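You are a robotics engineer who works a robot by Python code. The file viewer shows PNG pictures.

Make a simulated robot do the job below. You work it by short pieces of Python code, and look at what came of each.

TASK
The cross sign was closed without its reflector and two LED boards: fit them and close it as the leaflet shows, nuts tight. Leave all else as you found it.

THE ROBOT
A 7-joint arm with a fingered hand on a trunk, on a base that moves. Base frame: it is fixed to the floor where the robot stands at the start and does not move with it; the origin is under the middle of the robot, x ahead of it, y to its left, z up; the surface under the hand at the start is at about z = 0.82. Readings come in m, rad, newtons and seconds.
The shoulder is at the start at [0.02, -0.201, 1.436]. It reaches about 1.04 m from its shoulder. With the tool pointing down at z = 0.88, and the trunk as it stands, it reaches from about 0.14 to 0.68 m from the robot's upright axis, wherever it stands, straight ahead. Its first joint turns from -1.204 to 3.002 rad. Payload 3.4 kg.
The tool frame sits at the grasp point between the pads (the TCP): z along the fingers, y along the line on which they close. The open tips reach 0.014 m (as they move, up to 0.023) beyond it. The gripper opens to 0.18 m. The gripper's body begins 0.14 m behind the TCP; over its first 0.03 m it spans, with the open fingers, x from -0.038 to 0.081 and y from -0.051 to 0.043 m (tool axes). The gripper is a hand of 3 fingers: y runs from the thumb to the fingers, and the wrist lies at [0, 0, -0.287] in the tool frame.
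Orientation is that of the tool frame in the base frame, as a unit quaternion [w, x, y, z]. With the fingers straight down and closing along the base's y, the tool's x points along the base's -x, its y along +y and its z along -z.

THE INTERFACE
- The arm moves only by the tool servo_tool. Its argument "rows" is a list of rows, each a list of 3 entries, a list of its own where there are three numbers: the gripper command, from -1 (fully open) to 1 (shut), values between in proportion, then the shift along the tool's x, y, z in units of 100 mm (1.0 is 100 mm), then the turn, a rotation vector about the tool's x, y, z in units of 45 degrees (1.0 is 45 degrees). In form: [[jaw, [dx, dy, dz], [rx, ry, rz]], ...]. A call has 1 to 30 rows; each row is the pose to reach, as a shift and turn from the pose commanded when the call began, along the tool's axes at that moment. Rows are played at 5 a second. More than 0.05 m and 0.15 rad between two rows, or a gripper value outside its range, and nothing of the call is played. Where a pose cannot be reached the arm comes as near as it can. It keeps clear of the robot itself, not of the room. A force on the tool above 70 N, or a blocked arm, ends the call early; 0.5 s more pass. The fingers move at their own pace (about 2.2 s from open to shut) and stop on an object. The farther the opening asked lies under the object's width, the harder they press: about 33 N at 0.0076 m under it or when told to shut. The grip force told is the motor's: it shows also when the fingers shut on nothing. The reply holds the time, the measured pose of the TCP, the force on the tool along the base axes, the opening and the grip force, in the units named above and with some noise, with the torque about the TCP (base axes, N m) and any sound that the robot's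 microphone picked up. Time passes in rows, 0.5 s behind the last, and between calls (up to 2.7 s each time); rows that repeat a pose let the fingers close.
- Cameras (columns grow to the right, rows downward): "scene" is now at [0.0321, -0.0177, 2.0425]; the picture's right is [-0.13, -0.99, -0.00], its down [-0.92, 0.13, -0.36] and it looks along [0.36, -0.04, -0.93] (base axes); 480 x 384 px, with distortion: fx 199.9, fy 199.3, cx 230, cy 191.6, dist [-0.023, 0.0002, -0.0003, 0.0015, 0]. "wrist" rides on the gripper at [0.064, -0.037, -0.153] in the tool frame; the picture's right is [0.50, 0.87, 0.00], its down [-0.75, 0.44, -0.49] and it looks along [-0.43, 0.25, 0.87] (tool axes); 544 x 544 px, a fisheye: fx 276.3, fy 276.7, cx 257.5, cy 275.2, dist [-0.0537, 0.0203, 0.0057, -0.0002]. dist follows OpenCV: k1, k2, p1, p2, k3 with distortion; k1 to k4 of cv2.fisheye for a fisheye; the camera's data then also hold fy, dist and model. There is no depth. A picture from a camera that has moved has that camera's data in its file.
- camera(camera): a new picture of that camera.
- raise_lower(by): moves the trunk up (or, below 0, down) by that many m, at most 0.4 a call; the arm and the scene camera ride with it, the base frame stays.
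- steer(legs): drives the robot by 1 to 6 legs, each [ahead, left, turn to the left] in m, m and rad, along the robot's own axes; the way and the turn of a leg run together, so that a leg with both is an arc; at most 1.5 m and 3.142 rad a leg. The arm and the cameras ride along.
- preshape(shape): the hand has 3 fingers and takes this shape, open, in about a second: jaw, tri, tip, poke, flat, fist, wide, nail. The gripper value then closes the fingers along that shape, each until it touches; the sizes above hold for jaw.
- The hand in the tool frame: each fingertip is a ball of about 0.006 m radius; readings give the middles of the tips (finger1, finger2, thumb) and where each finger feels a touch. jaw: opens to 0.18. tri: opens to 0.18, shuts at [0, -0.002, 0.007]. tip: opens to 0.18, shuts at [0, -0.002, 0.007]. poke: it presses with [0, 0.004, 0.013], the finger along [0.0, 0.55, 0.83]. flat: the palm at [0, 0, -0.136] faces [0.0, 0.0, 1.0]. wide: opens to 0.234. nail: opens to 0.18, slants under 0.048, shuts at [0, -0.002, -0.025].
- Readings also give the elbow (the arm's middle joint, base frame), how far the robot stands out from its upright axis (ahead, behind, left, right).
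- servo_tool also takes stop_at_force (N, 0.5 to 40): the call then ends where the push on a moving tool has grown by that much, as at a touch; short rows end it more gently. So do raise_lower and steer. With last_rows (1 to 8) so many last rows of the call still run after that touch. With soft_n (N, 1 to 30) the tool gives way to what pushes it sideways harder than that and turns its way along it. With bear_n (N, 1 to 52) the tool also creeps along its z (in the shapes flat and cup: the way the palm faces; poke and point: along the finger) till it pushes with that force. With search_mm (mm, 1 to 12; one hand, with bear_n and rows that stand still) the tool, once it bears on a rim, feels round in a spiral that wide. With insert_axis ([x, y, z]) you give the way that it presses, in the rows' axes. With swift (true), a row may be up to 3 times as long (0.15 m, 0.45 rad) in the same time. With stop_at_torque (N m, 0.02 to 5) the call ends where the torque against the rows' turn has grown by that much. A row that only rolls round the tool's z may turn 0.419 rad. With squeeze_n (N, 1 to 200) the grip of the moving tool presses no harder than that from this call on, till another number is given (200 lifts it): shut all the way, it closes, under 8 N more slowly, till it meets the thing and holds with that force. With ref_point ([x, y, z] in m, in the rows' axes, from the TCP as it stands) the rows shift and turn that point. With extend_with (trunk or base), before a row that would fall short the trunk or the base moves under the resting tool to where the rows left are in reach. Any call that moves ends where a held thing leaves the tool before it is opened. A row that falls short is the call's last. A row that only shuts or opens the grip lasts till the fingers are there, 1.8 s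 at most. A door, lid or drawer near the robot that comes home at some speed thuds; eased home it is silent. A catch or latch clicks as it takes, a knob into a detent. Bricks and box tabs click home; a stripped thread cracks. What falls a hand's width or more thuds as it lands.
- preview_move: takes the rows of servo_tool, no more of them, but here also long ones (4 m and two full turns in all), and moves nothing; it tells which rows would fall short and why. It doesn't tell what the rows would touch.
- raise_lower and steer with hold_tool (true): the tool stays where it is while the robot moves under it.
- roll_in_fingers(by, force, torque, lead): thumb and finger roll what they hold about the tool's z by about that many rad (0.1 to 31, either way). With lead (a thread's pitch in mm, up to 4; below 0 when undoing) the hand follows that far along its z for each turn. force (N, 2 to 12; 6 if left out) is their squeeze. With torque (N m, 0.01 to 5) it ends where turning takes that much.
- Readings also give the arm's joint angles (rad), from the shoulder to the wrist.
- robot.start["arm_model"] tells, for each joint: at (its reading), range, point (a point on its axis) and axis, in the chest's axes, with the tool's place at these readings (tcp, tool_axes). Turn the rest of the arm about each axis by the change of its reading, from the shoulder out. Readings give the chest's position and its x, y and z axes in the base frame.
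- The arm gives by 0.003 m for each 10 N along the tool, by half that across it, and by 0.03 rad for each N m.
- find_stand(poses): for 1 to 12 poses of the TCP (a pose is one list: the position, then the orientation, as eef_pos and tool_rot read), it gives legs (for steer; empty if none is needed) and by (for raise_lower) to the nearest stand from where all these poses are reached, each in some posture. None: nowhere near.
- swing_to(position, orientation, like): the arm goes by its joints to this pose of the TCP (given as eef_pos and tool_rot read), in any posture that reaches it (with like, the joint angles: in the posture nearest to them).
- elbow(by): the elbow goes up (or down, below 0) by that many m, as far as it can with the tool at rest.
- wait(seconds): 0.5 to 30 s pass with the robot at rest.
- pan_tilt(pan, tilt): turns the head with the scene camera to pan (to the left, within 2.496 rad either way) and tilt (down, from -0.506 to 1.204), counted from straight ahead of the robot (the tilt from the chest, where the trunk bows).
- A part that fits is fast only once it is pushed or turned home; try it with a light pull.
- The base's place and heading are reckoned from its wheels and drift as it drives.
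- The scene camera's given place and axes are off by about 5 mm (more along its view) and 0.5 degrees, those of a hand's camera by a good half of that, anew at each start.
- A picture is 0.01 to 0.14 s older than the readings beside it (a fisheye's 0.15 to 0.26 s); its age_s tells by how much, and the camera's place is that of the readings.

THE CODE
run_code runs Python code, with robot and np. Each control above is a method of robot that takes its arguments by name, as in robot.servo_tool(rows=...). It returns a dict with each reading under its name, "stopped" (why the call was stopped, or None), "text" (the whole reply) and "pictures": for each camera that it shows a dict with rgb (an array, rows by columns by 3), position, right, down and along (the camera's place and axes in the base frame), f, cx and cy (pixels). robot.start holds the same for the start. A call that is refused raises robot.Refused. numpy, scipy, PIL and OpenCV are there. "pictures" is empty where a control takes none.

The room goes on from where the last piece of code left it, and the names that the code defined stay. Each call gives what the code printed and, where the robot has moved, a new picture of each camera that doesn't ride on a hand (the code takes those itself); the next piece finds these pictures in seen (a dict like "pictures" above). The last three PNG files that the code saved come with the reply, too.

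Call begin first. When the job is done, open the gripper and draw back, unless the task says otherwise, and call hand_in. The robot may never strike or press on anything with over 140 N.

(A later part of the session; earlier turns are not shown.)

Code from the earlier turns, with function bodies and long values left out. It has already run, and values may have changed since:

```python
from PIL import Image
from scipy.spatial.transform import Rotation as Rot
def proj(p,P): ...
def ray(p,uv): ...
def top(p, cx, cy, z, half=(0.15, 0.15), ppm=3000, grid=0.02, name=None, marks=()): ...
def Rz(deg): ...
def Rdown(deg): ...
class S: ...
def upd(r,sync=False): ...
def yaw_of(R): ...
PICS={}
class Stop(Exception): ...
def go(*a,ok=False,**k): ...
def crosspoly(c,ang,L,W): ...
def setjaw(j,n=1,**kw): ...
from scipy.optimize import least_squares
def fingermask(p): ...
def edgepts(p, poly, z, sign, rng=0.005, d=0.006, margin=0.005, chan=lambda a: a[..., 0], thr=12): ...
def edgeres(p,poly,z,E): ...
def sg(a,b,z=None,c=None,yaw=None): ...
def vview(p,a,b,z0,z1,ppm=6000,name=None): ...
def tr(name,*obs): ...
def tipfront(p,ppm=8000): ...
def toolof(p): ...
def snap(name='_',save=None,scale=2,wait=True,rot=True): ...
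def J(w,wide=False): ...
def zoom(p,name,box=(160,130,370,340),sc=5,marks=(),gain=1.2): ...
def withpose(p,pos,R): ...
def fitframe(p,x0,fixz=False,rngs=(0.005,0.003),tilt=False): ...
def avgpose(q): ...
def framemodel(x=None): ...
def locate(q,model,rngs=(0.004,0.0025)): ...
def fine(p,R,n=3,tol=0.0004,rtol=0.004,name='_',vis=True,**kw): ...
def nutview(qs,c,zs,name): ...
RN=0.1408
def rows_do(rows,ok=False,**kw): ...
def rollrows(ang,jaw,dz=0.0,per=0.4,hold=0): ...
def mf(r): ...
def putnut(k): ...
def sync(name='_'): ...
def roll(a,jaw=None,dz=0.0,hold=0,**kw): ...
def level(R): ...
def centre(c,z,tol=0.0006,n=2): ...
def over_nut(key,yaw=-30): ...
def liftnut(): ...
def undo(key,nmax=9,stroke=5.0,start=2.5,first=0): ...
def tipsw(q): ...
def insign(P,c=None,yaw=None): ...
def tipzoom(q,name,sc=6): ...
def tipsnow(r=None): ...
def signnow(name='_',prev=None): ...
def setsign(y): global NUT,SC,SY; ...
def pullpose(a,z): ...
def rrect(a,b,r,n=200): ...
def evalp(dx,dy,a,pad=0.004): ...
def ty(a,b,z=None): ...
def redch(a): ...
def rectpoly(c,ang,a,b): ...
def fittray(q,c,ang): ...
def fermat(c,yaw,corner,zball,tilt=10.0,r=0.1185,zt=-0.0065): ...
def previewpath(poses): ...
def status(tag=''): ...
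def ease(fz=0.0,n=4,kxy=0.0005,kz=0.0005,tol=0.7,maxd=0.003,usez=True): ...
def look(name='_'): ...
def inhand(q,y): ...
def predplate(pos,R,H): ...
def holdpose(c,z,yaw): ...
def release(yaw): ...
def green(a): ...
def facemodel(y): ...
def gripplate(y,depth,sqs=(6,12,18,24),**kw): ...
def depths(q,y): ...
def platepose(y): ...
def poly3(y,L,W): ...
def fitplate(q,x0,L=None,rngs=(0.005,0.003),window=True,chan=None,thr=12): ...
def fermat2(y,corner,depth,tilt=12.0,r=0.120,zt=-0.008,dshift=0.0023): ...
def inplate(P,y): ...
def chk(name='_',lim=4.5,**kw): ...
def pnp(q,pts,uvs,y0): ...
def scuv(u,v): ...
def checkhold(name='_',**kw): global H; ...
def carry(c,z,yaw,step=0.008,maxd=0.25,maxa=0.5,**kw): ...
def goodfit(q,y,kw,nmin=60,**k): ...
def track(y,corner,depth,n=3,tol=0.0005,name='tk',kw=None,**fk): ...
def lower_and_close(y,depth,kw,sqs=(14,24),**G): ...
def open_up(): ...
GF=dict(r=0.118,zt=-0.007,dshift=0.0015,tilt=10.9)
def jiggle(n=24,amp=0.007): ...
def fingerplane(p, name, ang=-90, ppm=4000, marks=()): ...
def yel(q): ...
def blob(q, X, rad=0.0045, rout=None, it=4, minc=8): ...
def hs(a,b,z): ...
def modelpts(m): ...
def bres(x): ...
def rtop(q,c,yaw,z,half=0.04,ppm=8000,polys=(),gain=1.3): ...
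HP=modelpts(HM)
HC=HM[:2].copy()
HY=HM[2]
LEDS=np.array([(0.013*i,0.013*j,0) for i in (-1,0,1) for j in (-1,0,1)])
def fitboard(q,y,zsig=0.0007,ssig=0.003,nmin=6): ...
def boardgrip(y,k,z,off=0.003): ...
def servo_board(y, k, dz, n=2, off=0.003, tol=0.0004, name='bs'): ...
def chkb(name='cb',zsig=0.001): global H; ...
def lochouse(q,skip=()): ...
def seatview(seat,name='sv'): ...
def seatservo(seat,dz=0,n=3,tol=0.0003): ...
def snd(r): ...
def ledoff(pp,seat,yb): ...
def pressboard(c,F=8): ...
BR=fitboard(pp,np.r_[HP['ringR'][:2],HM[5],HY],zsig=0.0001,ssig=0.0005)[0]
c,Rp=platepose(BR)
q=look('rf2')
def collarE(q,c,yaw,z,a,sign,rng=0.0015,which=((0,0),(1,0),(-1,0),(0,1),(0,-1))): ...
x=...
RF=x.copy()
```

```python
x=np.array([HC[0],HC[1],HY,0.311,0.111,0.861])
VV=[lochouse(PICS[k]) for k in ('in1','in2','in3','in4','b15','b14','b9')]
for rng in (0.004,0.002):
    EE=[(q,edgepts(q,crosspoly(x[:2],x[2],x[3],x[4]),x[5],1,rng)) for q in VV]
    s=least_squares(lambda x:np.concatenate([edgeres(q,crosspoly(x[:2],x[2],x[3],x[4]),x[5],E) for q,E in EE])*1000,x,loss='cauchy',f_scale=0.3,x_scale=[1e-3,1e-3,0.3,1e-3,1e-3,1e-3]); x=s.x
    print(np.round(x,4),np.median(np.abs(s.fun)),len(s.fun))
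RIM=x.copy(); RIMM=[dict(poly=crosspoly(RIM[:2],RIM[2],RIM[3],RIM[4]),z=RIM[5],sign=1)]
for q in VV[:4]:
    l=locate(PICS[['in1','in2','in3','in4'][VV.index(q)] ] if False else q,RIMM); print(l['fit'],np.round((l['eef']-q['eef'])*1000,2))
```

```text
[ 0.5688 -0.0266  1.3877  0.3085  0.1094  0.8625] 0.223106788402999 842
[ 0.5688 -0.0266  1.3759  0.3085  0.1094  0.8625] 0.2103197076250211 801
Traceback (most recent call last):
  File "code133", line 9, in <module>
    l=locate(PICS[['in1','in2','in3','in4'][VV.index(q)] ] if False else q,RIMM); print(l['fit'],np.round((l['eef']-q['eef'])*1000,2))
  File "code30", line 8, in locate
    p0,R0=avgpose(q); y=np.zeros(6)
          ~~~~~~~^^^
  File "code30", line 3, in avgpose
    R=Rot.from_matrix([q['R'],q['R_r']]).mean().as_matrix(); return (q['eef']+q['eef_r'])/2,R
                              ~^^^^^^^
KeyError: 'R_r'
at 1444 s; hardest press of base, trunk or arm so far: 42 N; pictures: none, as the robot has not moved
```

```python
CH=RF[6]-RF[5]
def fitrefl(q,y,rngs=(0.003,0.002),outline=True,zsig=0.002,ssig=0.01):
    # y: pose of the collars' top plane
    y=np.r_[y,0,0][:6].astype(float); y0=y.copy()
    def polys(y):
        c,Rp=platepose(y); P=[]
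        if outline: P.append((c+np.c_[crosspoly((0,0),0,RF[3],RF[4]),np.full(12,-CH)]@Rp.T,1))
        for w in ((0,0),(1,0),(-1,0),(0,1),(0,-1)): P.append((c+np.c_[rectpoly(np.array(w)*0.0858,0,RF[7],RF[7]),np.zeros(4)]@Rp.T,-1))
        return P
    def res(y,P,E):
        if not E: return np.zeros(0)
        idx=np.array([e[0] for e in E]); r=ray(q,np.array([e[1] for e in E])); o=q['position']; n=np.array([-y[4],-y[5],1]); t=((P[0]-o)@n)/(r@n); X=(o+r*t[:,None])[:,:2]
        a=P[idx,:2];b=P[(idx+1)%len(P),:2];e=b-a;e/=np.linalg.norm(e,axis=1,keepdims=True); return (X-a)[:,0]*e[:,1]-(X-a)[:,1]*e[:,0]
    for rng in rngs:
        Es=[edgepts(q,P[:,:2],(lambda X,P=P:P[0,2]+(X-P[0,:2])@y[4:6]),sg_,rng,d=0.006 if sg_>0 else 0.004,thr=10) for P,sg_ in polys(y)]
        g=lambda y:np.r_[np.concatenate([res(y,P,E) for (P,_),E in zip(polys(y),Es)])*1000,(y[2]-y0[2])/zsig*0.3,(y[4:]-y0[4:])/ssig*0.3]
        s=least_squares(g,y,loss='cauchy',f_scale=0.4,x_scale=[1e-3]*3+[0.3,0.005,0.005]); y=s.x
    m=float(np.median(np.abs(s.fun)))
    if m>0.4 or len(s.fun)<40: raise Stop('reflector fit bad %s %s'%(m,len(s.fun)))
    return y,round(m,2),len(s.fun)
yr=np.r_[RF[:2],RF[6],RF[2],0,0]
setjaw(J(0.060),5)
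p,R=boardgrip(yr,0,0.866,off=0.003)
go(np.r_[p[:2],0.89],R,step=0.008,hold=0,quiet=True); go(p,R,step=0.004,hold=2,stop_at_force=2.5)
q=look('rf3'); f=fitrefl(q,yr); print(f); yr=f[0]
p,R=boardgrip(yr,0,0.866,off=0.003); print(p-q['eef'],yaw_of(R)-yaw_of(q['R']),inplate(tipsw(q),yr).tolist())
zoom(q,'a.png',box=(60,60,480,480),sc=2.5)
```

```text
t=1450 pos [ 0.4668 -0.3662  0.8656] yaw -14.3 z [-0.004 -0.001 -1.   ] F [0.6, -0.3, 0.3] T [-0.03, 0.02, -0.01] w 0.0591 gf 0.0 stop None snd 
(array([  0.46858777,  -0.35952468,   0.84287471, -14.48724318,   0.00106074,  -0.00086243]), 0.09, 255)
[0.00084353 0.00264877 0.00084555] -0.19745064795682943 [[-30.6, 12.0, 15.4], [31.0, 12.8, 15.2], [0.4, -41.3, 15.2]]
at 1451 s; hardest press of base, trunk or arm so far: 42 N; pictures: scene, a.png
```

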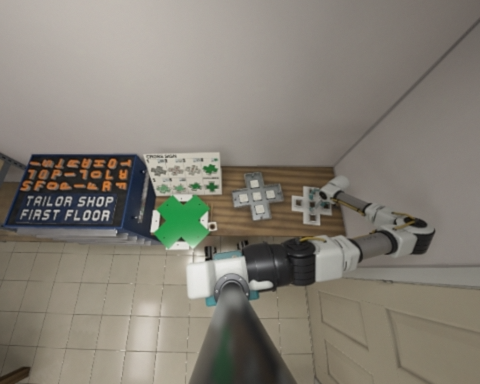

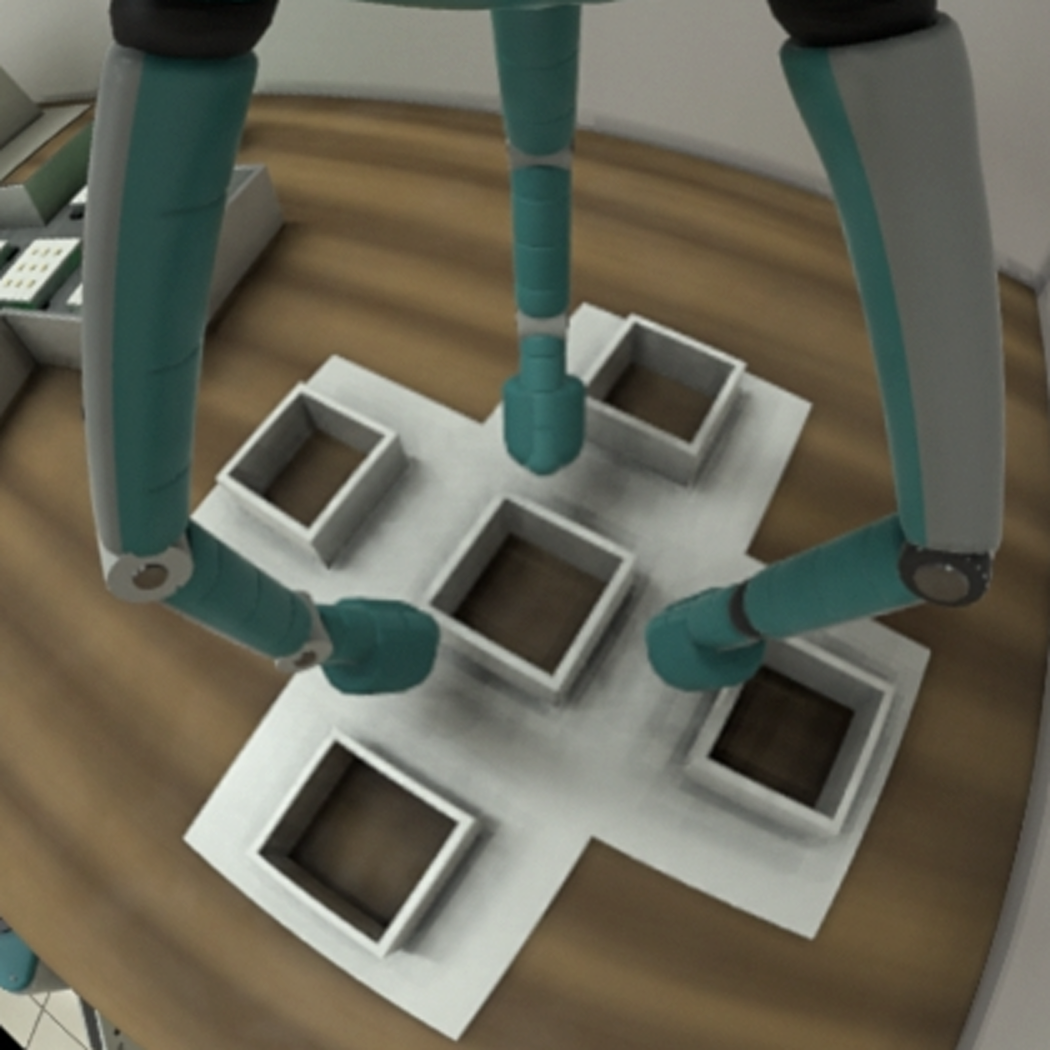

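```python
def avgpose(q):
    R=Rot.from_matrix([q['R'],q.get('R_r',q['R'])]).mean().as_matrix(); return (q['eef']+q.get('eef_r',q['eef']))/2,R
for q_ in VV[:4]:
    l=locate(q_,RIMM); print(l['fit'])
go(S.cp+[0.0007,0.002,-0.023],step=0.002,stop_at_force=2,hold=2)
q=look('rf4'); f=fitrefl(q,yr); yr=f[0]; print(f,inplate(tipsw(q),yr).tolist())
r=setjaw(1,12,squeeze_n=5); setjaw(1,4,squeeze_n=9); status('closed')
q=look('rf5'); f=fitrefl(q,yr); yr=f[0]; print(f,inplate(tipsw(q),yr).tolist()); H=inhand(q,yr)
def chkr(name='cr',outline=True):
    global H
    q=look(name); f=fitrefl(q,predplate(q['eef'],q['R'],H),outline=outline); H2=inhand(q,f[0])
    dp=(H2[0]-H[0])*1000; dr=Rot.from_matrix(H[1].T@H2[1]).as_rotvec()*1000
    print('refl',np.round(f[0],4),f[1:],'slip',np.round(dp,2),np.round(dr,1),'w',S.last['width'],'F',mf(S.last))
    if np.linalg.norm(dp)>4 or np.linalg.norm(dr)>60: raise Stop('slipped')
    H=H2; return q,f[0]
assert 0.034<S.last['width']<0.048
go(S.cp+[0,0,0.012],step=0.002,hold=3); q,y=chkr()
zoom(q,'a.png',box=(60,60,480,480),sc=2.5)
```

```text
(array([ 0.1, -0.3,  0.1,  2.3, -0. , -0.3]), 0.15, 149)
(array([ 0.8,  0.5, -0.3, -7.2,  7.4,  1.8]), 0.25, 104)
(array([-0. , -0.3,  0.1,  0.5, -0.2, -2. ]), 0.14, 136)
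(array([ 0.1,  0. , -0.1,  0.1,  0.5,  1. ]), 0.15, 124)
t=1454 pos [ 0.4665 -0.3638  0.8408] yaw -14.3 z [-0.004 -0.001 -1.   ] F [-0.4, -0.5, 0.3] T [0.01, 0.0, 0.0] w 0.0591 gf 0.0 stop None snd 
(array([  0.46825176,  -0.35987956,   0.84172462, -14.48580571,   0.0010566 ,  -0.00092197]), 0.09, 251) [[-31.0, 14.2, -7.9], [30.6, 15.0, -8.1], [-0.1, -39.1, -8.1]]
closed w 0.043 gf 9.2 F [-0.17 -0.13  0.23] T [0.04, 0.01, -0.01] 
    tips [[0.027, 0.0152, 0.007], [-0.028, 0.0146, 0.0063], [0.0001, -0.0208, 0.0053]] 
    touch [[0.0234, 0.015, 0.0068], [-0.0222, 0.0158, 0.0075], [-0.0001, -0.0173, 0.0063]]
(array([  0.46826275,  -0.35733175,   0.84170609, -14.22680653,   0.00058109,  -0.00163134]), 0.09, 248) [[-26.9, 9.1, -8.2], [28.1, 8.4, -7.7], [-0.0, -26.9, -6.7]]
t=1461 pos [ 0.4657 -0.363   0.8523] yaw -14.3 z [-0.002 -0.002 -1.   ] F [-0.7, 0.9, -2.0] T [-0.04, -0.02, -0.02] w 0.0432 gf 9.0 stop None snd 
refl [  0.4677  -0.3559   0.8544 -14.2395  -0.0051  -0.0178] (0.08, 241) slip [-0.1   0.37  0.02] [-16.1   2.3  -1.2] w 0.0432 F [ 0.1  -0.11 -1.11]
at 1462 s; hardest press of base, trunk or arm so far: 42 N; pictures: scene, a.png
```

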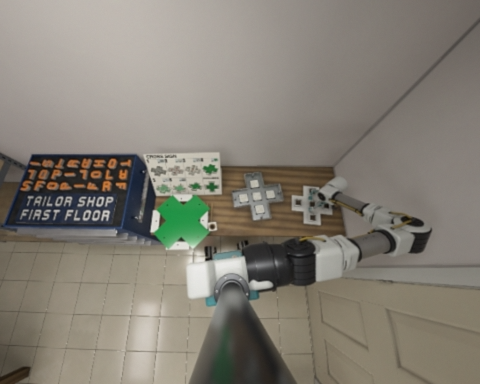

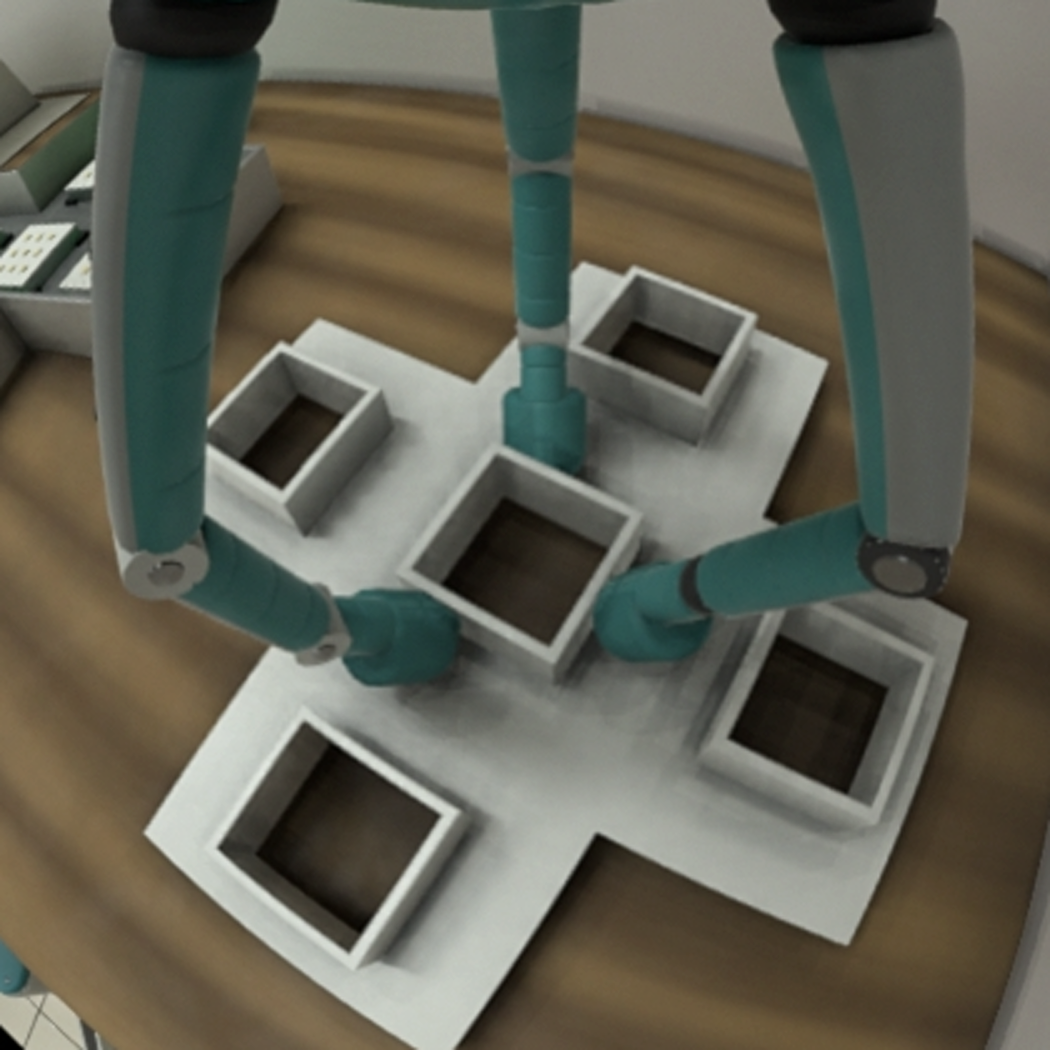

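```python
carry(y[:2]+[0.005,0.01],0.925,y[3],step=0.006,hold=1); q,y=chkr()
carry((0.53,-0.19),0.925,-6,step=0.008,hold=0)
carry(HC,0.925,HY,step=0.008,hold=2); q,y=chkr(outline=False)
l=locate(q,RIMM); print(l['fit'])
zoom(q,'a.png',box=(0,0,544,544),sc=2,marks=poly3(np.r_[RIM[:2],RIM[5],RIM[2],0,0],RIM[3],RIM[4]))
```

```text
t=1465 pos [ 0.4704 -0.3536  0.9211] yaw -14.4 z [-0.003  0.008 -1.   ] F [0.4, -0.2, -1.3] T [-0.01, -0.04, 0.0] w 0.0417 gf 8.9 stop None snd 
refl [  0.4717  -0.3483   0.9225 -14.2061   0.0009   0.0132] (0.09, 239) slip [ 0.09 -0.16  0.22] [21.7 -1.8  1.9] w 0.0417 F [ 0.15  0.23 -1.09]
t=1473 pos [ 0.5274 -0.1986  0.9201] yaw -6.5 z [-0.008 -0.008 -1.   ] F [0.0, -0.6, -1.8] T [0.01, 0.05, 0.04] w 0.0406 gf 9.4 stop None snd 
t=1480 pos [ 0.5689 -0.0356  0.9191] yaw 0.9 z [-0.008 -0.01  -1.   ] F [0.0, -0.2, -1.1] T [-0.01, -0.01, 0.0] w 0.0409 gf 8.6 stop None snd 
refl [ 0.569  -0.0277  0.9216  1.0065 -0.0063  0.0077] (0.09, 143) slip [ 0.08  0.15 -0.  ] [11.3  2.4 -0.2] w 0.0409 F [-0.04  0.32 -1.19]
(array([ 1.9,  0.3, -0.2,  0.2, 20.6, -0.2]), 0.15, 84)
at 1481 s; hardest press of base, trunk or arm so far: 42 N; pictures: scene, a.png
```

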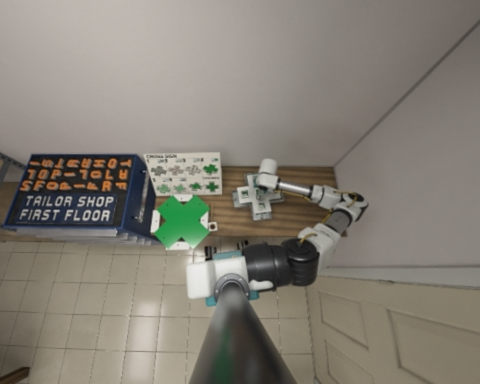

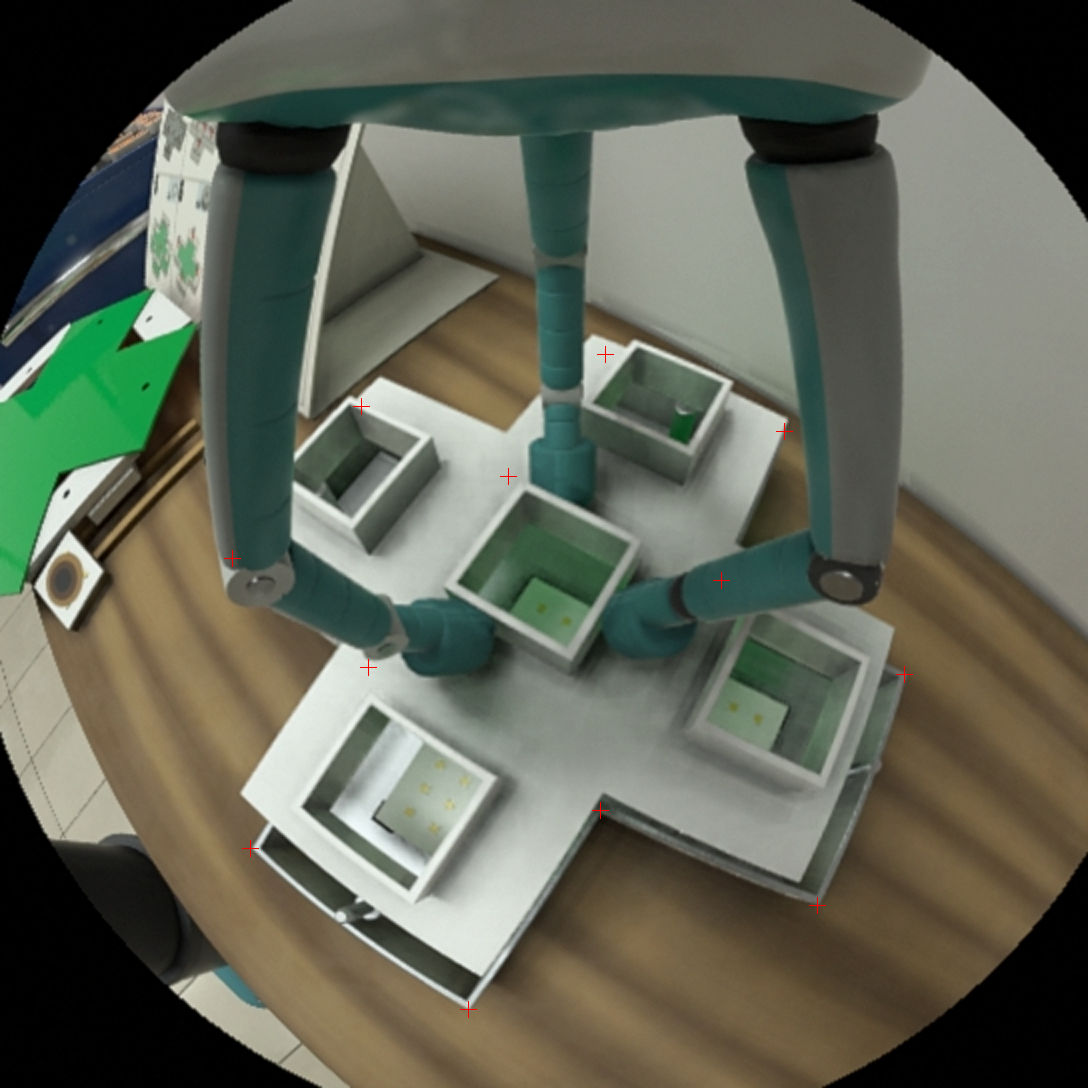

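```python
carry(HC,0.892,HY,step=0.005,hold=2,stop_at_force=2.5); q,y=chkr(outline=False)
def reflview():
    q,y=chkr(outline=False); pp=lochouse(q); y=predplate(pp['eef'],pp['R'],H); e=HC-y[:2]; ey=HY-y[3]
    print('  ',pp['fit'],'err',np.round(e*1000,2),round(ey,2),'z',round(y[2],4),np.round(y[4:],4)); return pp,y,e,ey
pp,y,e,ey=reflview()
zoom(pp,'a.png',box=(0,0,544,544),sc=2,marks=poly3(np.r_[RIM[:2],RIM[5],RIM[2],0,0],RIM[3],RIM[4]))
```

```text
t=1483 pos [ 0.5696 -0.0334  0.8876] yaw 0.9 z [ 0.    -0.018 -1.   ] F [-0.5, -0.4, -1.6] T [-0.02, -0.02, -0.01] w 0.0411 gf 8.9 stop None snd 
refl [ 0.5699 -0.0268  0.888   0.4537  0.0004 -0.0212] (0.08, 145) slip [-0.22  0.68  0.09] [-19.8   0.7 -10.9] w 0.0411 F [ 0.04 -0.03 -1.14]
refl [ 0.5699 -0.0268  0.8881  0.6353  0.0017 -0.0207] (0.09, 145) slip [ 0.05 -0.04 -0.04] [ 0.6 -1.3  3.2] w 0.0411 F [-0.27  0.11 -1.23]
   ([-0.4, -0.5, 0.9, -0.6, 0.2, -0.8], 0.04, 14) err [-0.63  0.74] 0.81 z 0.889 [ 0.0015 -0.0213]
at 1484 s; hardest press of base, trunk or arm so far: 42 N; pictures: scene, a.png
```

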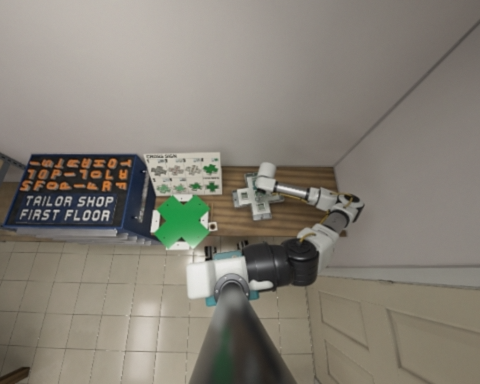

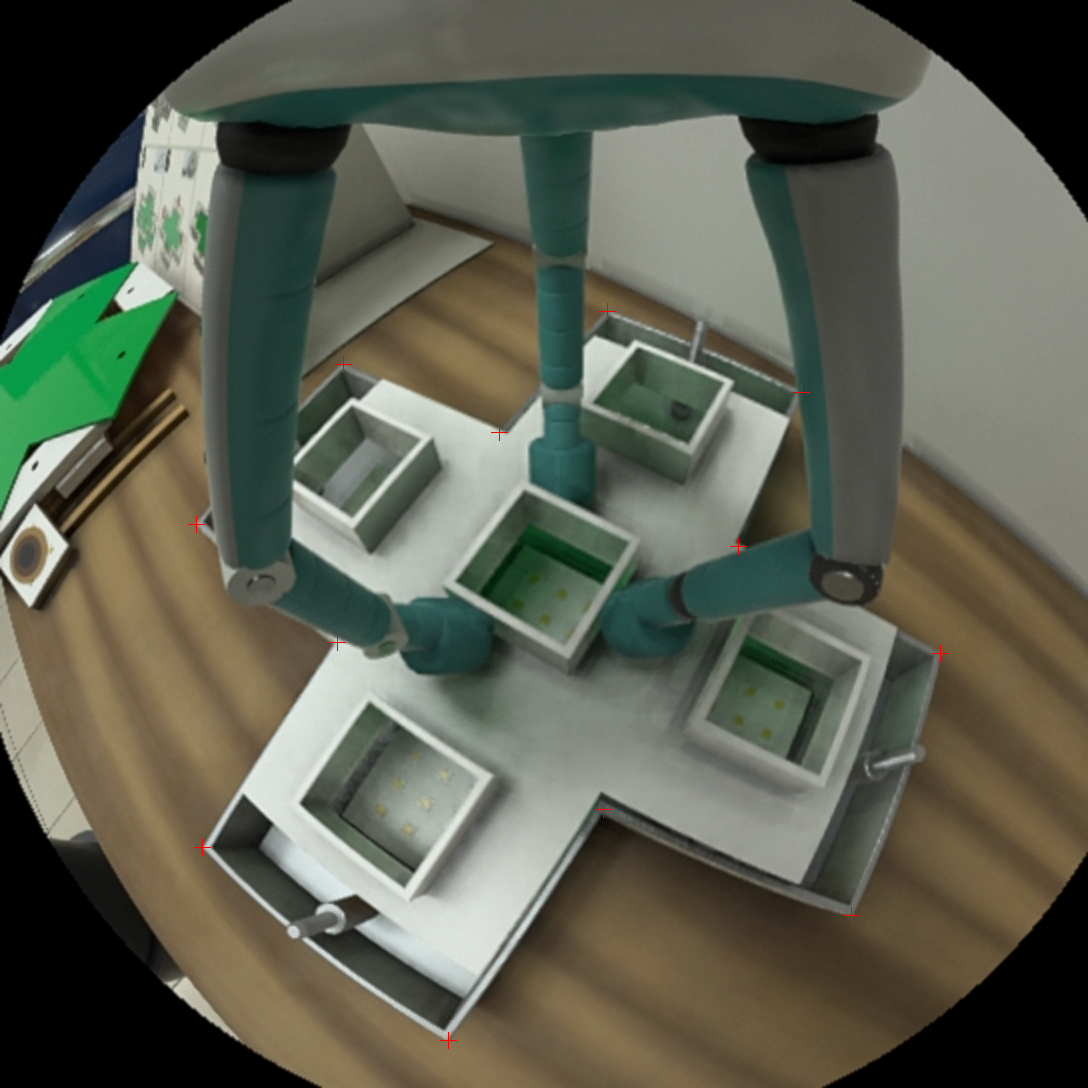

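```python
def reflmove(pp,y,z,gain=0.9,tilt=0.6,**kw):
    c,Rp=platepose(y); Rt=Rz(HY); rv=Rot.from_matrix(Rt@Rp.T).as_rotvec()*[tilt,tilt,gain]; dR=Rot.from_rotvec(rv).as_matrix()
    tgt=np.r_[c[:2]+(HC-c[:2])*gain,z]; pn=tgt+dR@(pp['eef']-c)
    return go(S.cp+pn-pp['eef'],dR@S.cR,step=0.002,rstep=0.01,hold=2,**kw)
for i in range(3):
    reflmove(pp,y,0.889,stop_at_force=2.5,quiet=True); pp,y,e,ey=reflview()
    if np.linalg.norm(e)<0.0007 and abs(ey)<0.25: break
r=reflmove(pp,y,0.876,stop_at_force=2,ok=True); pp,y,e,ey=reflview()
zoom(pp,'a.png',box=(0,0,544,544),sc=2)
```

```text
refl [ 0.5679 -0.0263  0.8881  2.502  -0.0003 -0.0119] (0.09, 144) slip [ 0.25  0.19 -0.02] [-1.6 -0.5 18.3] w 0.0413 F [-0.12  0.16 -0.68]
   ([-0.1, -0.4, 0.9, 0.6, -0.8, 1.7], 0.09, 17) err [1.12 0.12] -1.2 z 0.8891 [ 0.0005 -0.0113]
refl [ 0.5696 -0.0272  0.8878  0.6742  0.001   0.0061] (0.08, 144) slip [-0.18 -0.29  0.02] [  9.   -2.1 -18.8] w 0.041 F [-0.12  0.1  -1.22]
   ([-0.0, 0.7, 0.9, -1.4, -0.4, -0.8], 0.06, 16) err [-0.63 -0.09] 0.77 z 0.8887 [0.0014 0.0046]
refl [ 0.5686 -0.0268  0.8886  1.5069 -0.001  -0.0016] (0.09, 144) slip [0.09 0.09 0.01] [ 0.  -0.3  6.9] w 0.041 F [ 0.14 -0.09 -1.41]
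   ([-0.0, 0.3, 0.5, 0.4, -0.5, 0.1], 0.05, 15) err [ 0.36 -0.03] -0.12 z 0.8891 [-0.0006 -0.0012]
t=1491 pos [ 0.5696 -0.0352  0.8751] yaw 1.5 z [-0.006 -0.006 -1.   ] F [1.0, -0.4, -1.1] T [-0.01, -0.02, 0.03] w 0.041 gf 9.2 stop None snd 
refl [ 0.5689 -0.0271  0.8758  1.5274 -0.0023 -0.0012] (0.09, 145) slip [-0.    0.01 -0.03] [-0.1  0.3  0.2] w 0.041 F [-0.24  0.26 -1.14]
   ([0.0, -0.1, 0.8, 0.2, 0.9, 0.5], 0.09, 26) err [-0.07  0.56] -0.15 z 0.8766 [-0.0032 -0.001 ]
at 1491 s; hardest press of base, trunk or arm so far: 42 N; pictures: scene, a.png
```

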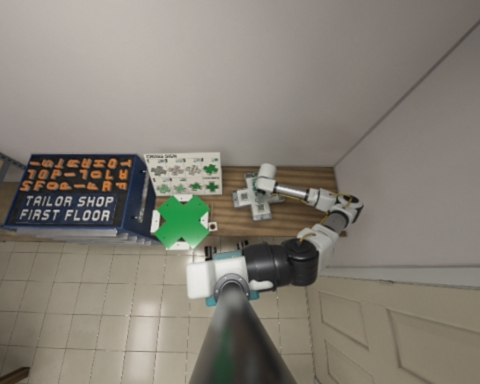

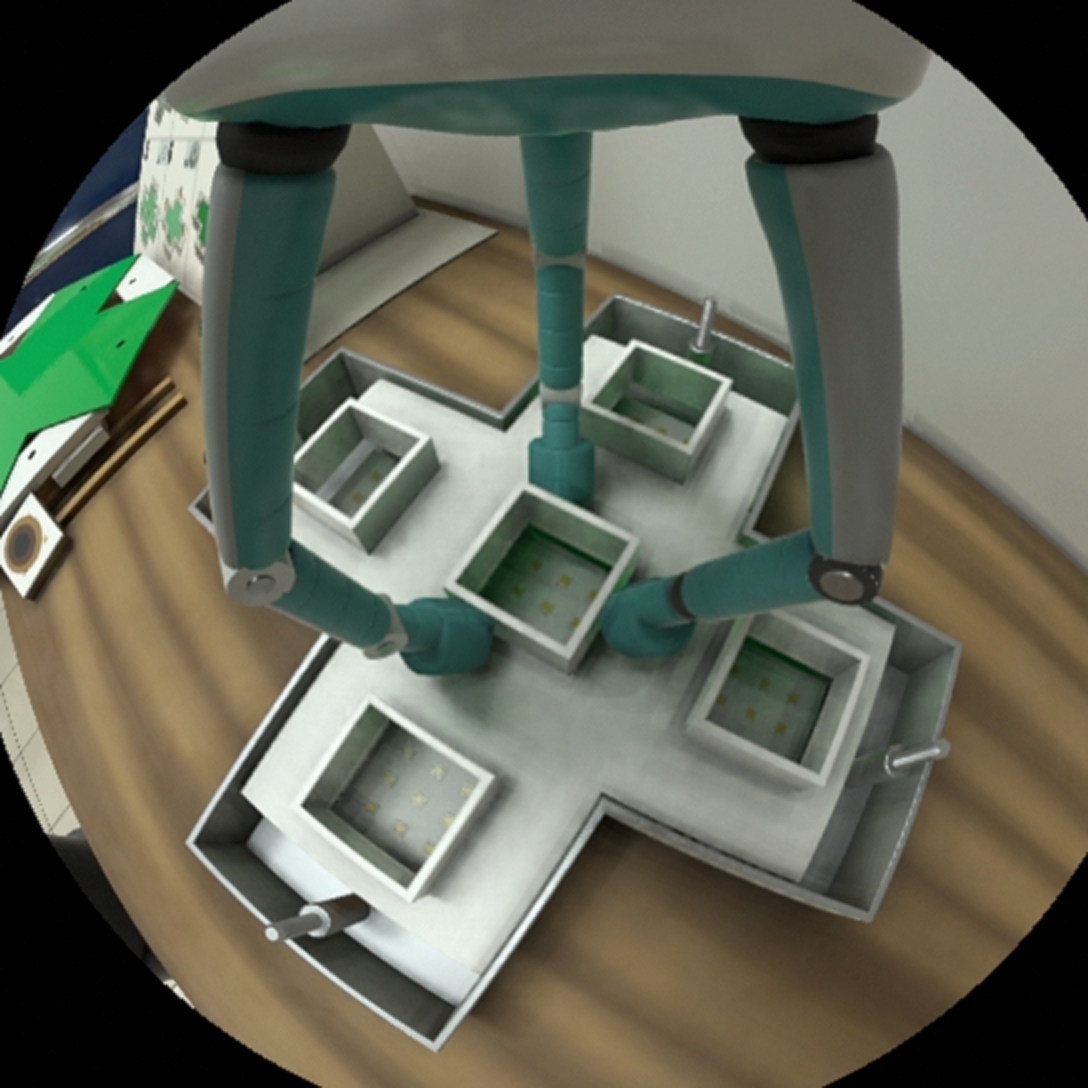

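```python
r=reflmove(pp,y,0.863,stop_at_force=2,ok=True); pp,y,e,ey=reflview()
r=go(S.cp+np.r_[e*0.7,-0.007],step=0.001,stop_at_force=3,ok=True,hold=2); print(snd(r)); pp,y,e,ey=reflview()
zoom(pp,'a.png',box=(0,0,544,544),sc=2)
```

```text
t=1493 pos [ 0.5691 -0.035   0.8607] yaw 1.4 z [-0.006 -0.006 -1.   ] F [0.0, 1.0, -0.8] T [-0.02, 0.0, -0.02] w 0.0406 gf 9.2 stop None snd 
refl [ 0.5688 -0.0272  0.8617  1.9609 -0.006   0.0076] (0.09, 141) slip [-0.02 -0.26 -0.01] [9.3 4.  7.9] w 0.041 F [ 0.05 -0.04 -1.26]
   ([-0.0, 0.4, 0.7, -0.9, -0.1, 0.5], 0.09, 36) err [0.13 0.2 ] -0.59 z 0.8624 [-0.0059  0.0066]
t=1496 pos [ 0.5681 -0.0333  0.8572] yaw 1.5 z [-0.004 -0.006 -1.   ] F [-0.5, -0.7, -1.5] T [-0.03, -0.02, -0.01] w 0.0411 gf 9.3 stop stopped in row 7: the force on the tool changed by as much as was asked; the commanded pose now lies on the row's line, as far along as the tool got snd 
[]
refl [ 0.5689 -0.0257  0.8591  1.478  -0.0017  0.0013] (0.09, 141) slip [-0.07  0.09 -0.38] [-6.  -2.8 -9. ] w 0.0426 F [-0.2 -0.2 -0.8]
   ([-0.1, -0.3, 0.6, -0.6, -1.8, -0.4], 0.08, 39) err [ 0.12 -0.54] -0.05 z 0.8597 [0.0001 0.0007]
at 1496 s; hardest press of base, trunk or arm so far: 42 N; pictures: scene, a.png
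```

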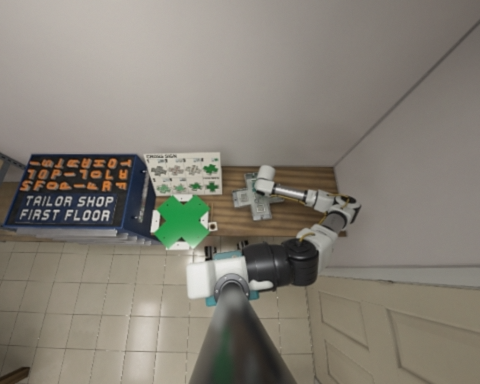

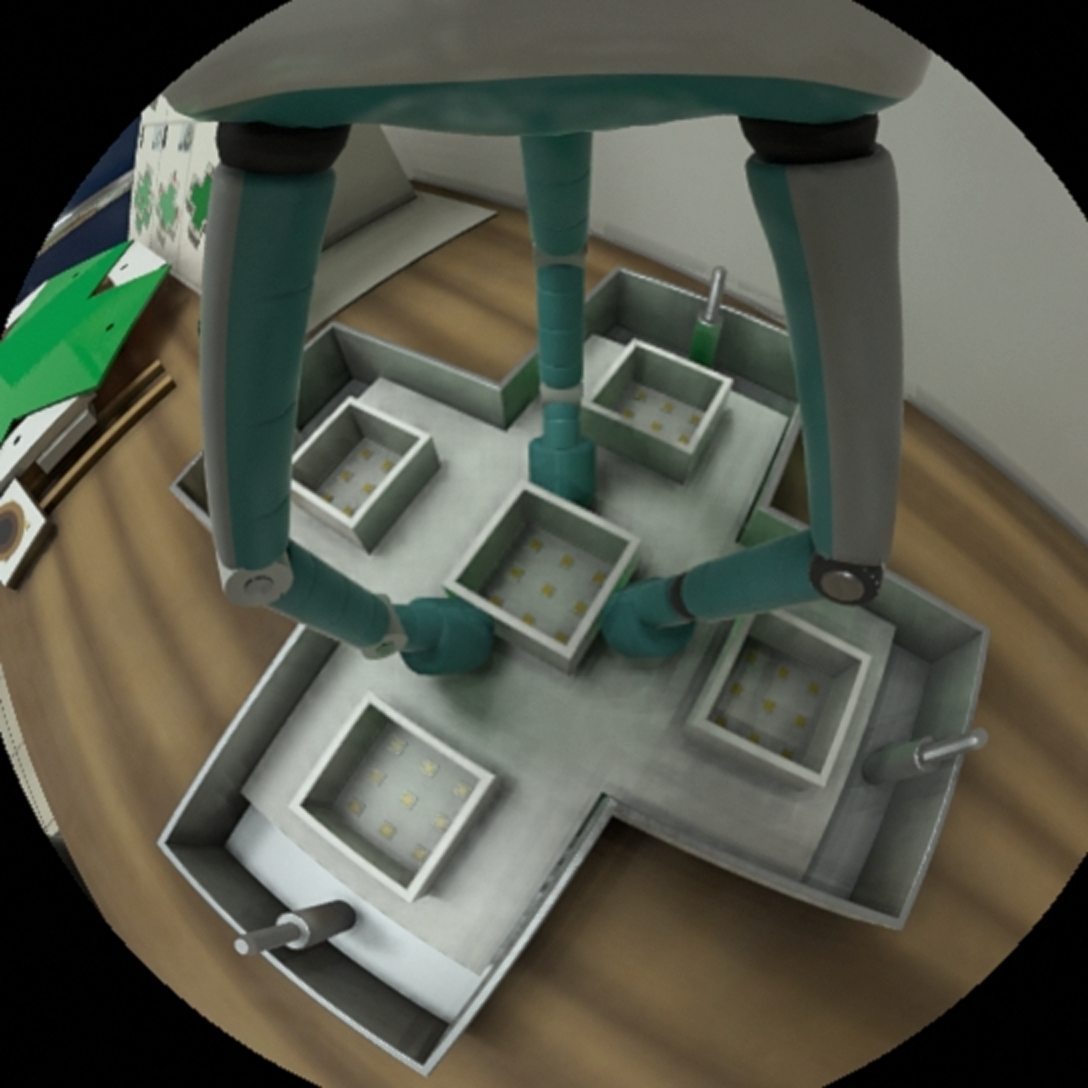

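```python
r=go(S.cp+[0,-0.0003,-0.009],step=0.001,stop_at_force=9,ok=True,hold=2); print(snd(r),r.get('touch'))
go(S.cp+[0,0,0.0008],step=0.001,hold=2); print(mf(S.last))
for sq in (5,2): setjaw(1,3,squeeze_n=sq)
r=setjaw(J(0.058),4); print(snd(r)); status('open')
go(S.cp+[0,0.002,0.03],step=0.003,stop_at_force=3,hold=0)
go(S.cp+[0,0,0.03],step=0.01,hold=1); setjaw(-1,4)
q=look('rf6'); pp=lochouse(q); f=fitrefl(pp,np.r_[HC,0.8597,HY,0,0],outline=False); print(pp['fit'],f,(f[0][:2]-HC)*1000)
zoom(pp,'a.png',box=(0,0,544,544),sc=2)
```

```text
t=1498 pos [ 0.5686 -0.033   0.8569] yaw 1.5 z [-0.002 -0.    -1.   ] F [-0.6, -0.1, 2.7] T [0.02, -0.02, -0.02] w 0.0428 gf 9.1 stop stopped in row 7: the force on the tool changed by as much as was asked; the commanded pose now lies on the row's line, as far along as the tool got snd 
[] [[0.0236, 0.016, 0.0055], [-0.0235, 0.0157, 0.0066], [-0.0004, -0.0158, 0.0061]]
t=1499 pos [ 0.5686 -0.033   0.8572] yaw 1.5 z [-0.002 -0.002 -1.   ] F [0.5, -0.5, -0.6] T [-0.01, -0.02, 0.01] w 0.0428 gf 9.0 stop None snd 
[0.1  0.08 0.46]
[]
open w 0.0582 gf 0.1 F [ 0.23 -0.14 -0.08] T [-0.02, 0.02, -0.05] 
    tips [[0.0301, 0.0179, 0.007], [-0.0311, 0.0178, 0.0064], [0.0, -0.036, 0.0073]] 
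    touch None
t=1505 pos [ 0.5684 -0.0313  0.8869] yaw 1.5 z [-0.002 -0.002 -1.   ] F [0.2, -0.7, -0.6] T [-0.03, -0.05, 0.0] w 0.0582 gf 0.1 stop None snd 
t=1507 pos [ 0.5696 -0.0308  0.9179] yaw 1.5 z [-0.002 -0.    -1.   ] F [0.0, -1.4, 1.5] T [0.01, -0.01, -0.01] w 0.0582 gf 0.1 stop None snd 
([0.1, 0.1, 0.4, -0.7, -0.3, 0.6], 0.05, 39) (array([ 0.56914683, -0.02709225,  0.85984123,  1.63231009, -0.00188044, -0.00135316]), 0.08, 162) [ 0.2432096  -0.49321815]
at 1509 s; hardest press of base, trunk or arm so far: 42 N; pictures: scene, a.png
```

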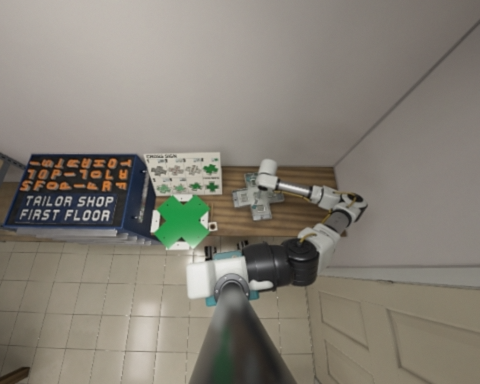

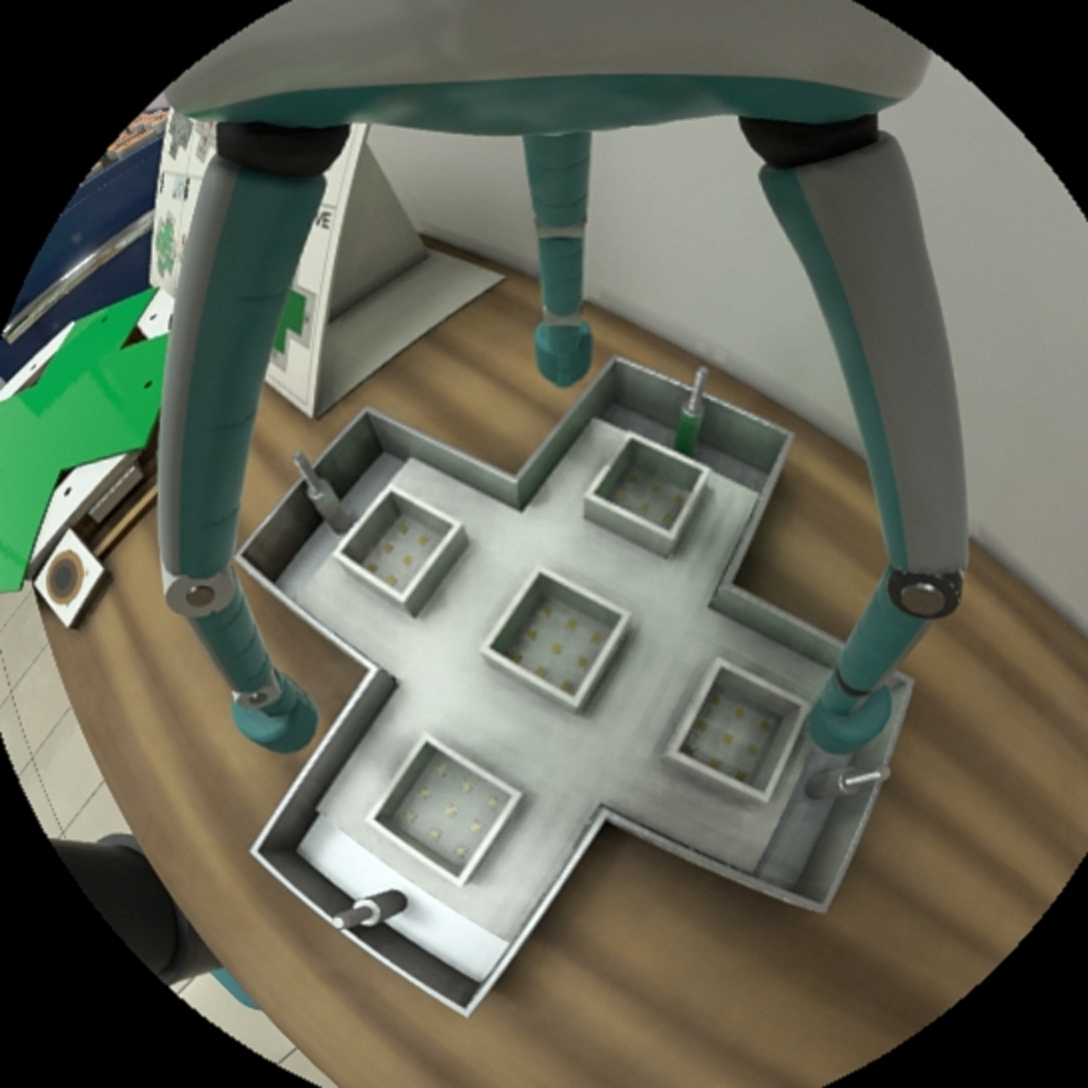

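```python
setjaw(J(0.060),4)
go(np.r_[HC+S.cp[:2]-pp['eef'][:2],0.88],step=0.006,hold=1,quiet=True)
go(np.r_[S.cp[:2],0.860],step=0.003,hold=1,stop_at_force=2)
r=go(S.cp+[0,0,-0.013],step=0.001,stop_at_force=16,ok=True,hold=2); print(snd(r),r.get('touch'))
go(S.cp+[0,0,0.03],step=0.003,hold=0,quiet=True); go(S.cp+[0,0,0.035],step=0.01,hold=1); setjaw(-1,4)
q=look('rf7'); pp=lochouse(q); f=fitrefl(pp,np.r_[HC,0.8597,HY,0,0],outline=False); print(pp['fit'],f,(f[0][:2]-HC)*1000)
STUD=[np.r_[HC+Rz(HY+90*k)[:2,0]*RN,0.888] for k in range(4)]
ims=[]
for v in (pp,VV[0],VV[3]):
    row=[]
    for X in STUD:
        u=proj(v,X)[0].astype(int); u=np.clip(u,30,514); row.append(zoom(v,None,box=(u[0]-30,u[1]-30,u[0]+30,u[1]+30),sc=6,marks=[X,X-[0,0,0.027]]))
    ims.append(np.hstack(row))
Image.fromarray(np.vstack(ims)).save('a.png')
```

```text
t=1516 pos [ 0.5688 -0.0265  0.8589] yaw 1.5 z [-0.002 -0.002 -1.   ] F [0.3, 0.7, -0.2] T [-0.03, -0.01, -0.02] w 0.0601 gf 0.1 stop None snd 
t=1519 pos [ 0.5679 -0.0277  0.8522] yaw 1.6 z [ 0.002  0.004 -1.   ] F [-0.9, -0.3, 13.4] T [0.17, 0.05, -0.01] w 0.0604 gf 0.0 stop None snd 
[] [[0.0317, 0.0177, 0.0146], [-0.0307, 0.0188, 0.0135], [-0.0005, -0.0372, 0.0143]]
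t=1523 pos [ 0.5671 -0.0276  0.9119] yaw 1.5 z [-0.002 -0.004 -1.   ] F [-0.2, -0.5, 0.5] T [-0.02, -0.01, -0.01] w 0.0609 gf 0.1 stop None snd 
([-0.0, 0.6, 0.4, 0.9, 0.3, 1.2], 0.04, 39) (array([ 0.56916268, -0.02713547,  0.85992438,  1.67290182, -0.00189994, -0.00126418]), 0.1, 158) [ 0.25905985 -0.53644593]
at 1526 s; hardest press of base, trunk or arm so far: 42 N; pictures: scene, a.png
```

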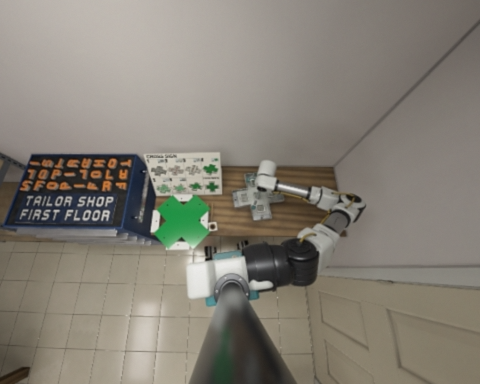

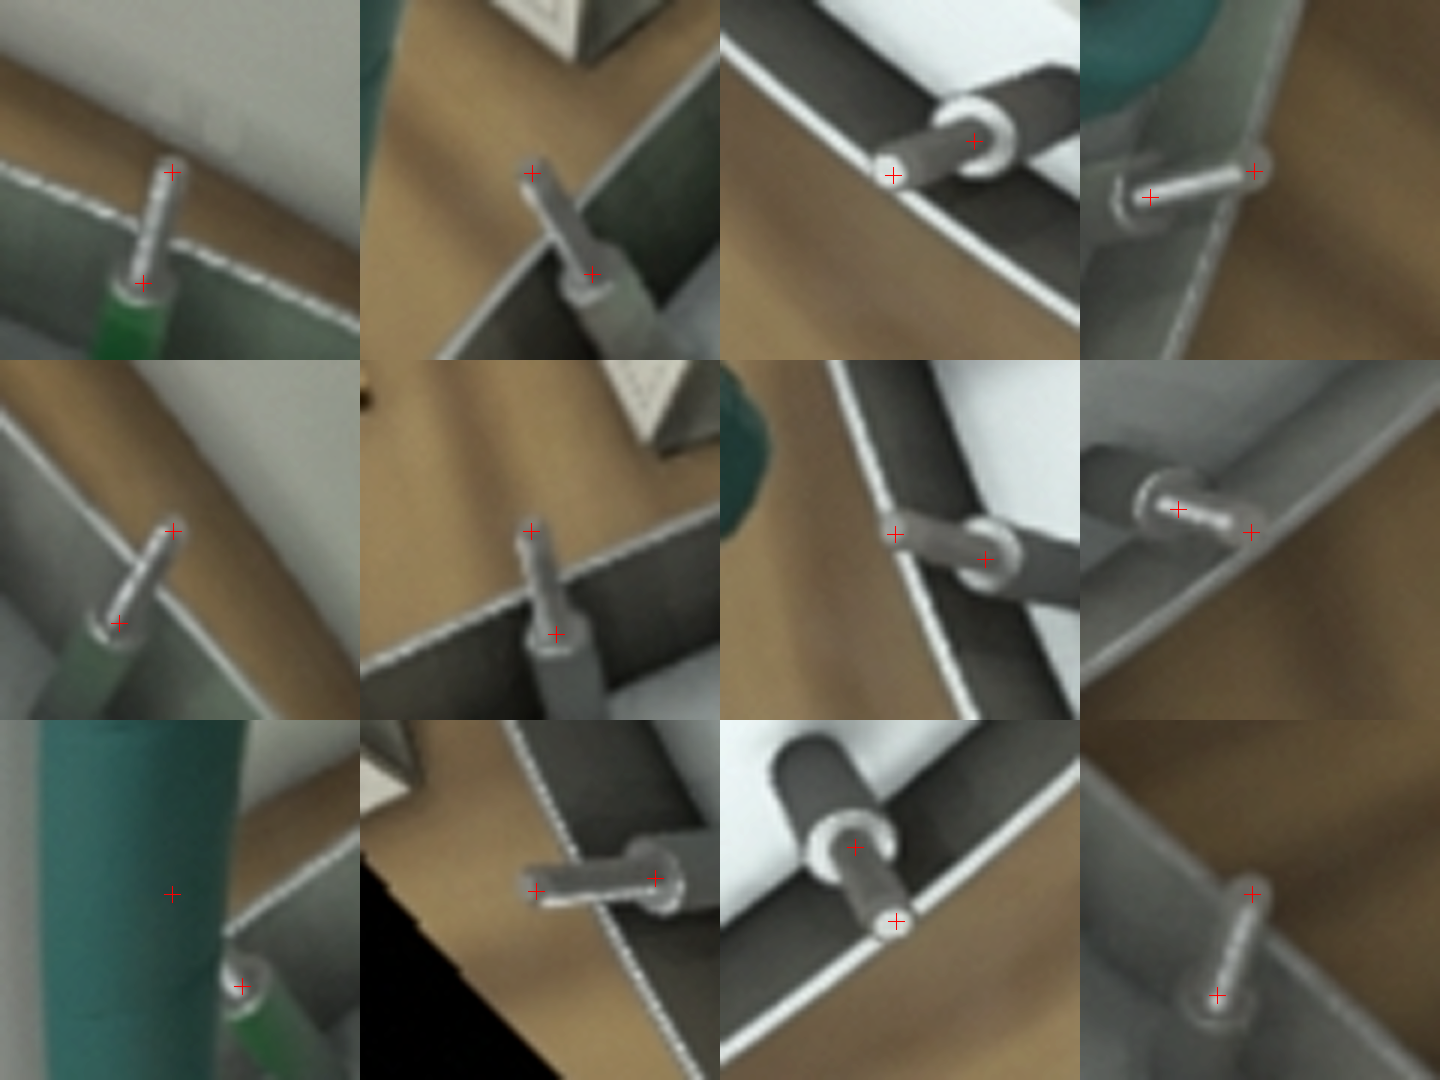

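```python
go(np.array([0.55,0.0,0.96]),Rdown(50),step=0.02,rstep=0.1,hold=0,quiet=True)
r=robot.preshape(shape='wide'); S.jaw=-1; upd(r)
YS=np.r_[HC,0.896,1.39,0,0]
p,R=fermat2(YS,135,0.005,**GF); print(p,yaw_of(R))
go(p+[0,0,0.04],R,step=0.02,rstep=0.1,hold=0,quiet=True)
REFS=[]
for d in ([0.02,0.0,0.01],[-0.01,-0.02,0.012],[0,0.02,0.025],[0,0,0]):
    go(p+d,R,step=0.008,hold=3,stop_at_force=4,quiet=True); q=look('ref%d'%len(REFS)); pp=lochouse(q); print(pp['fit']); REFS.append(pp)
zoom(REFS[-1],'a.png',box=(0,0,544,544),sc=2)
```

```text
[0.52491081 0.0153094  0.89528292] 105.93626920593954
([-1.1, -0.5, 0.4, 0.6, 2.0, 0.7], 0.08, 39)
([-0.4, 0.8, -0.0, -0.1, 2.5, 0.4], 0.09, 39)
([-1.1, 0.3, 0.6, -0.0, 1.3, 0.6], 0.08, 36)
([-0.1, -0.1, 0.3, 0.9, 1.6, 0.6], 0.1, 39)
at 1543 s; hardest press of base, trunk or arm so far: 42 N; pictures: scene, a.png
```

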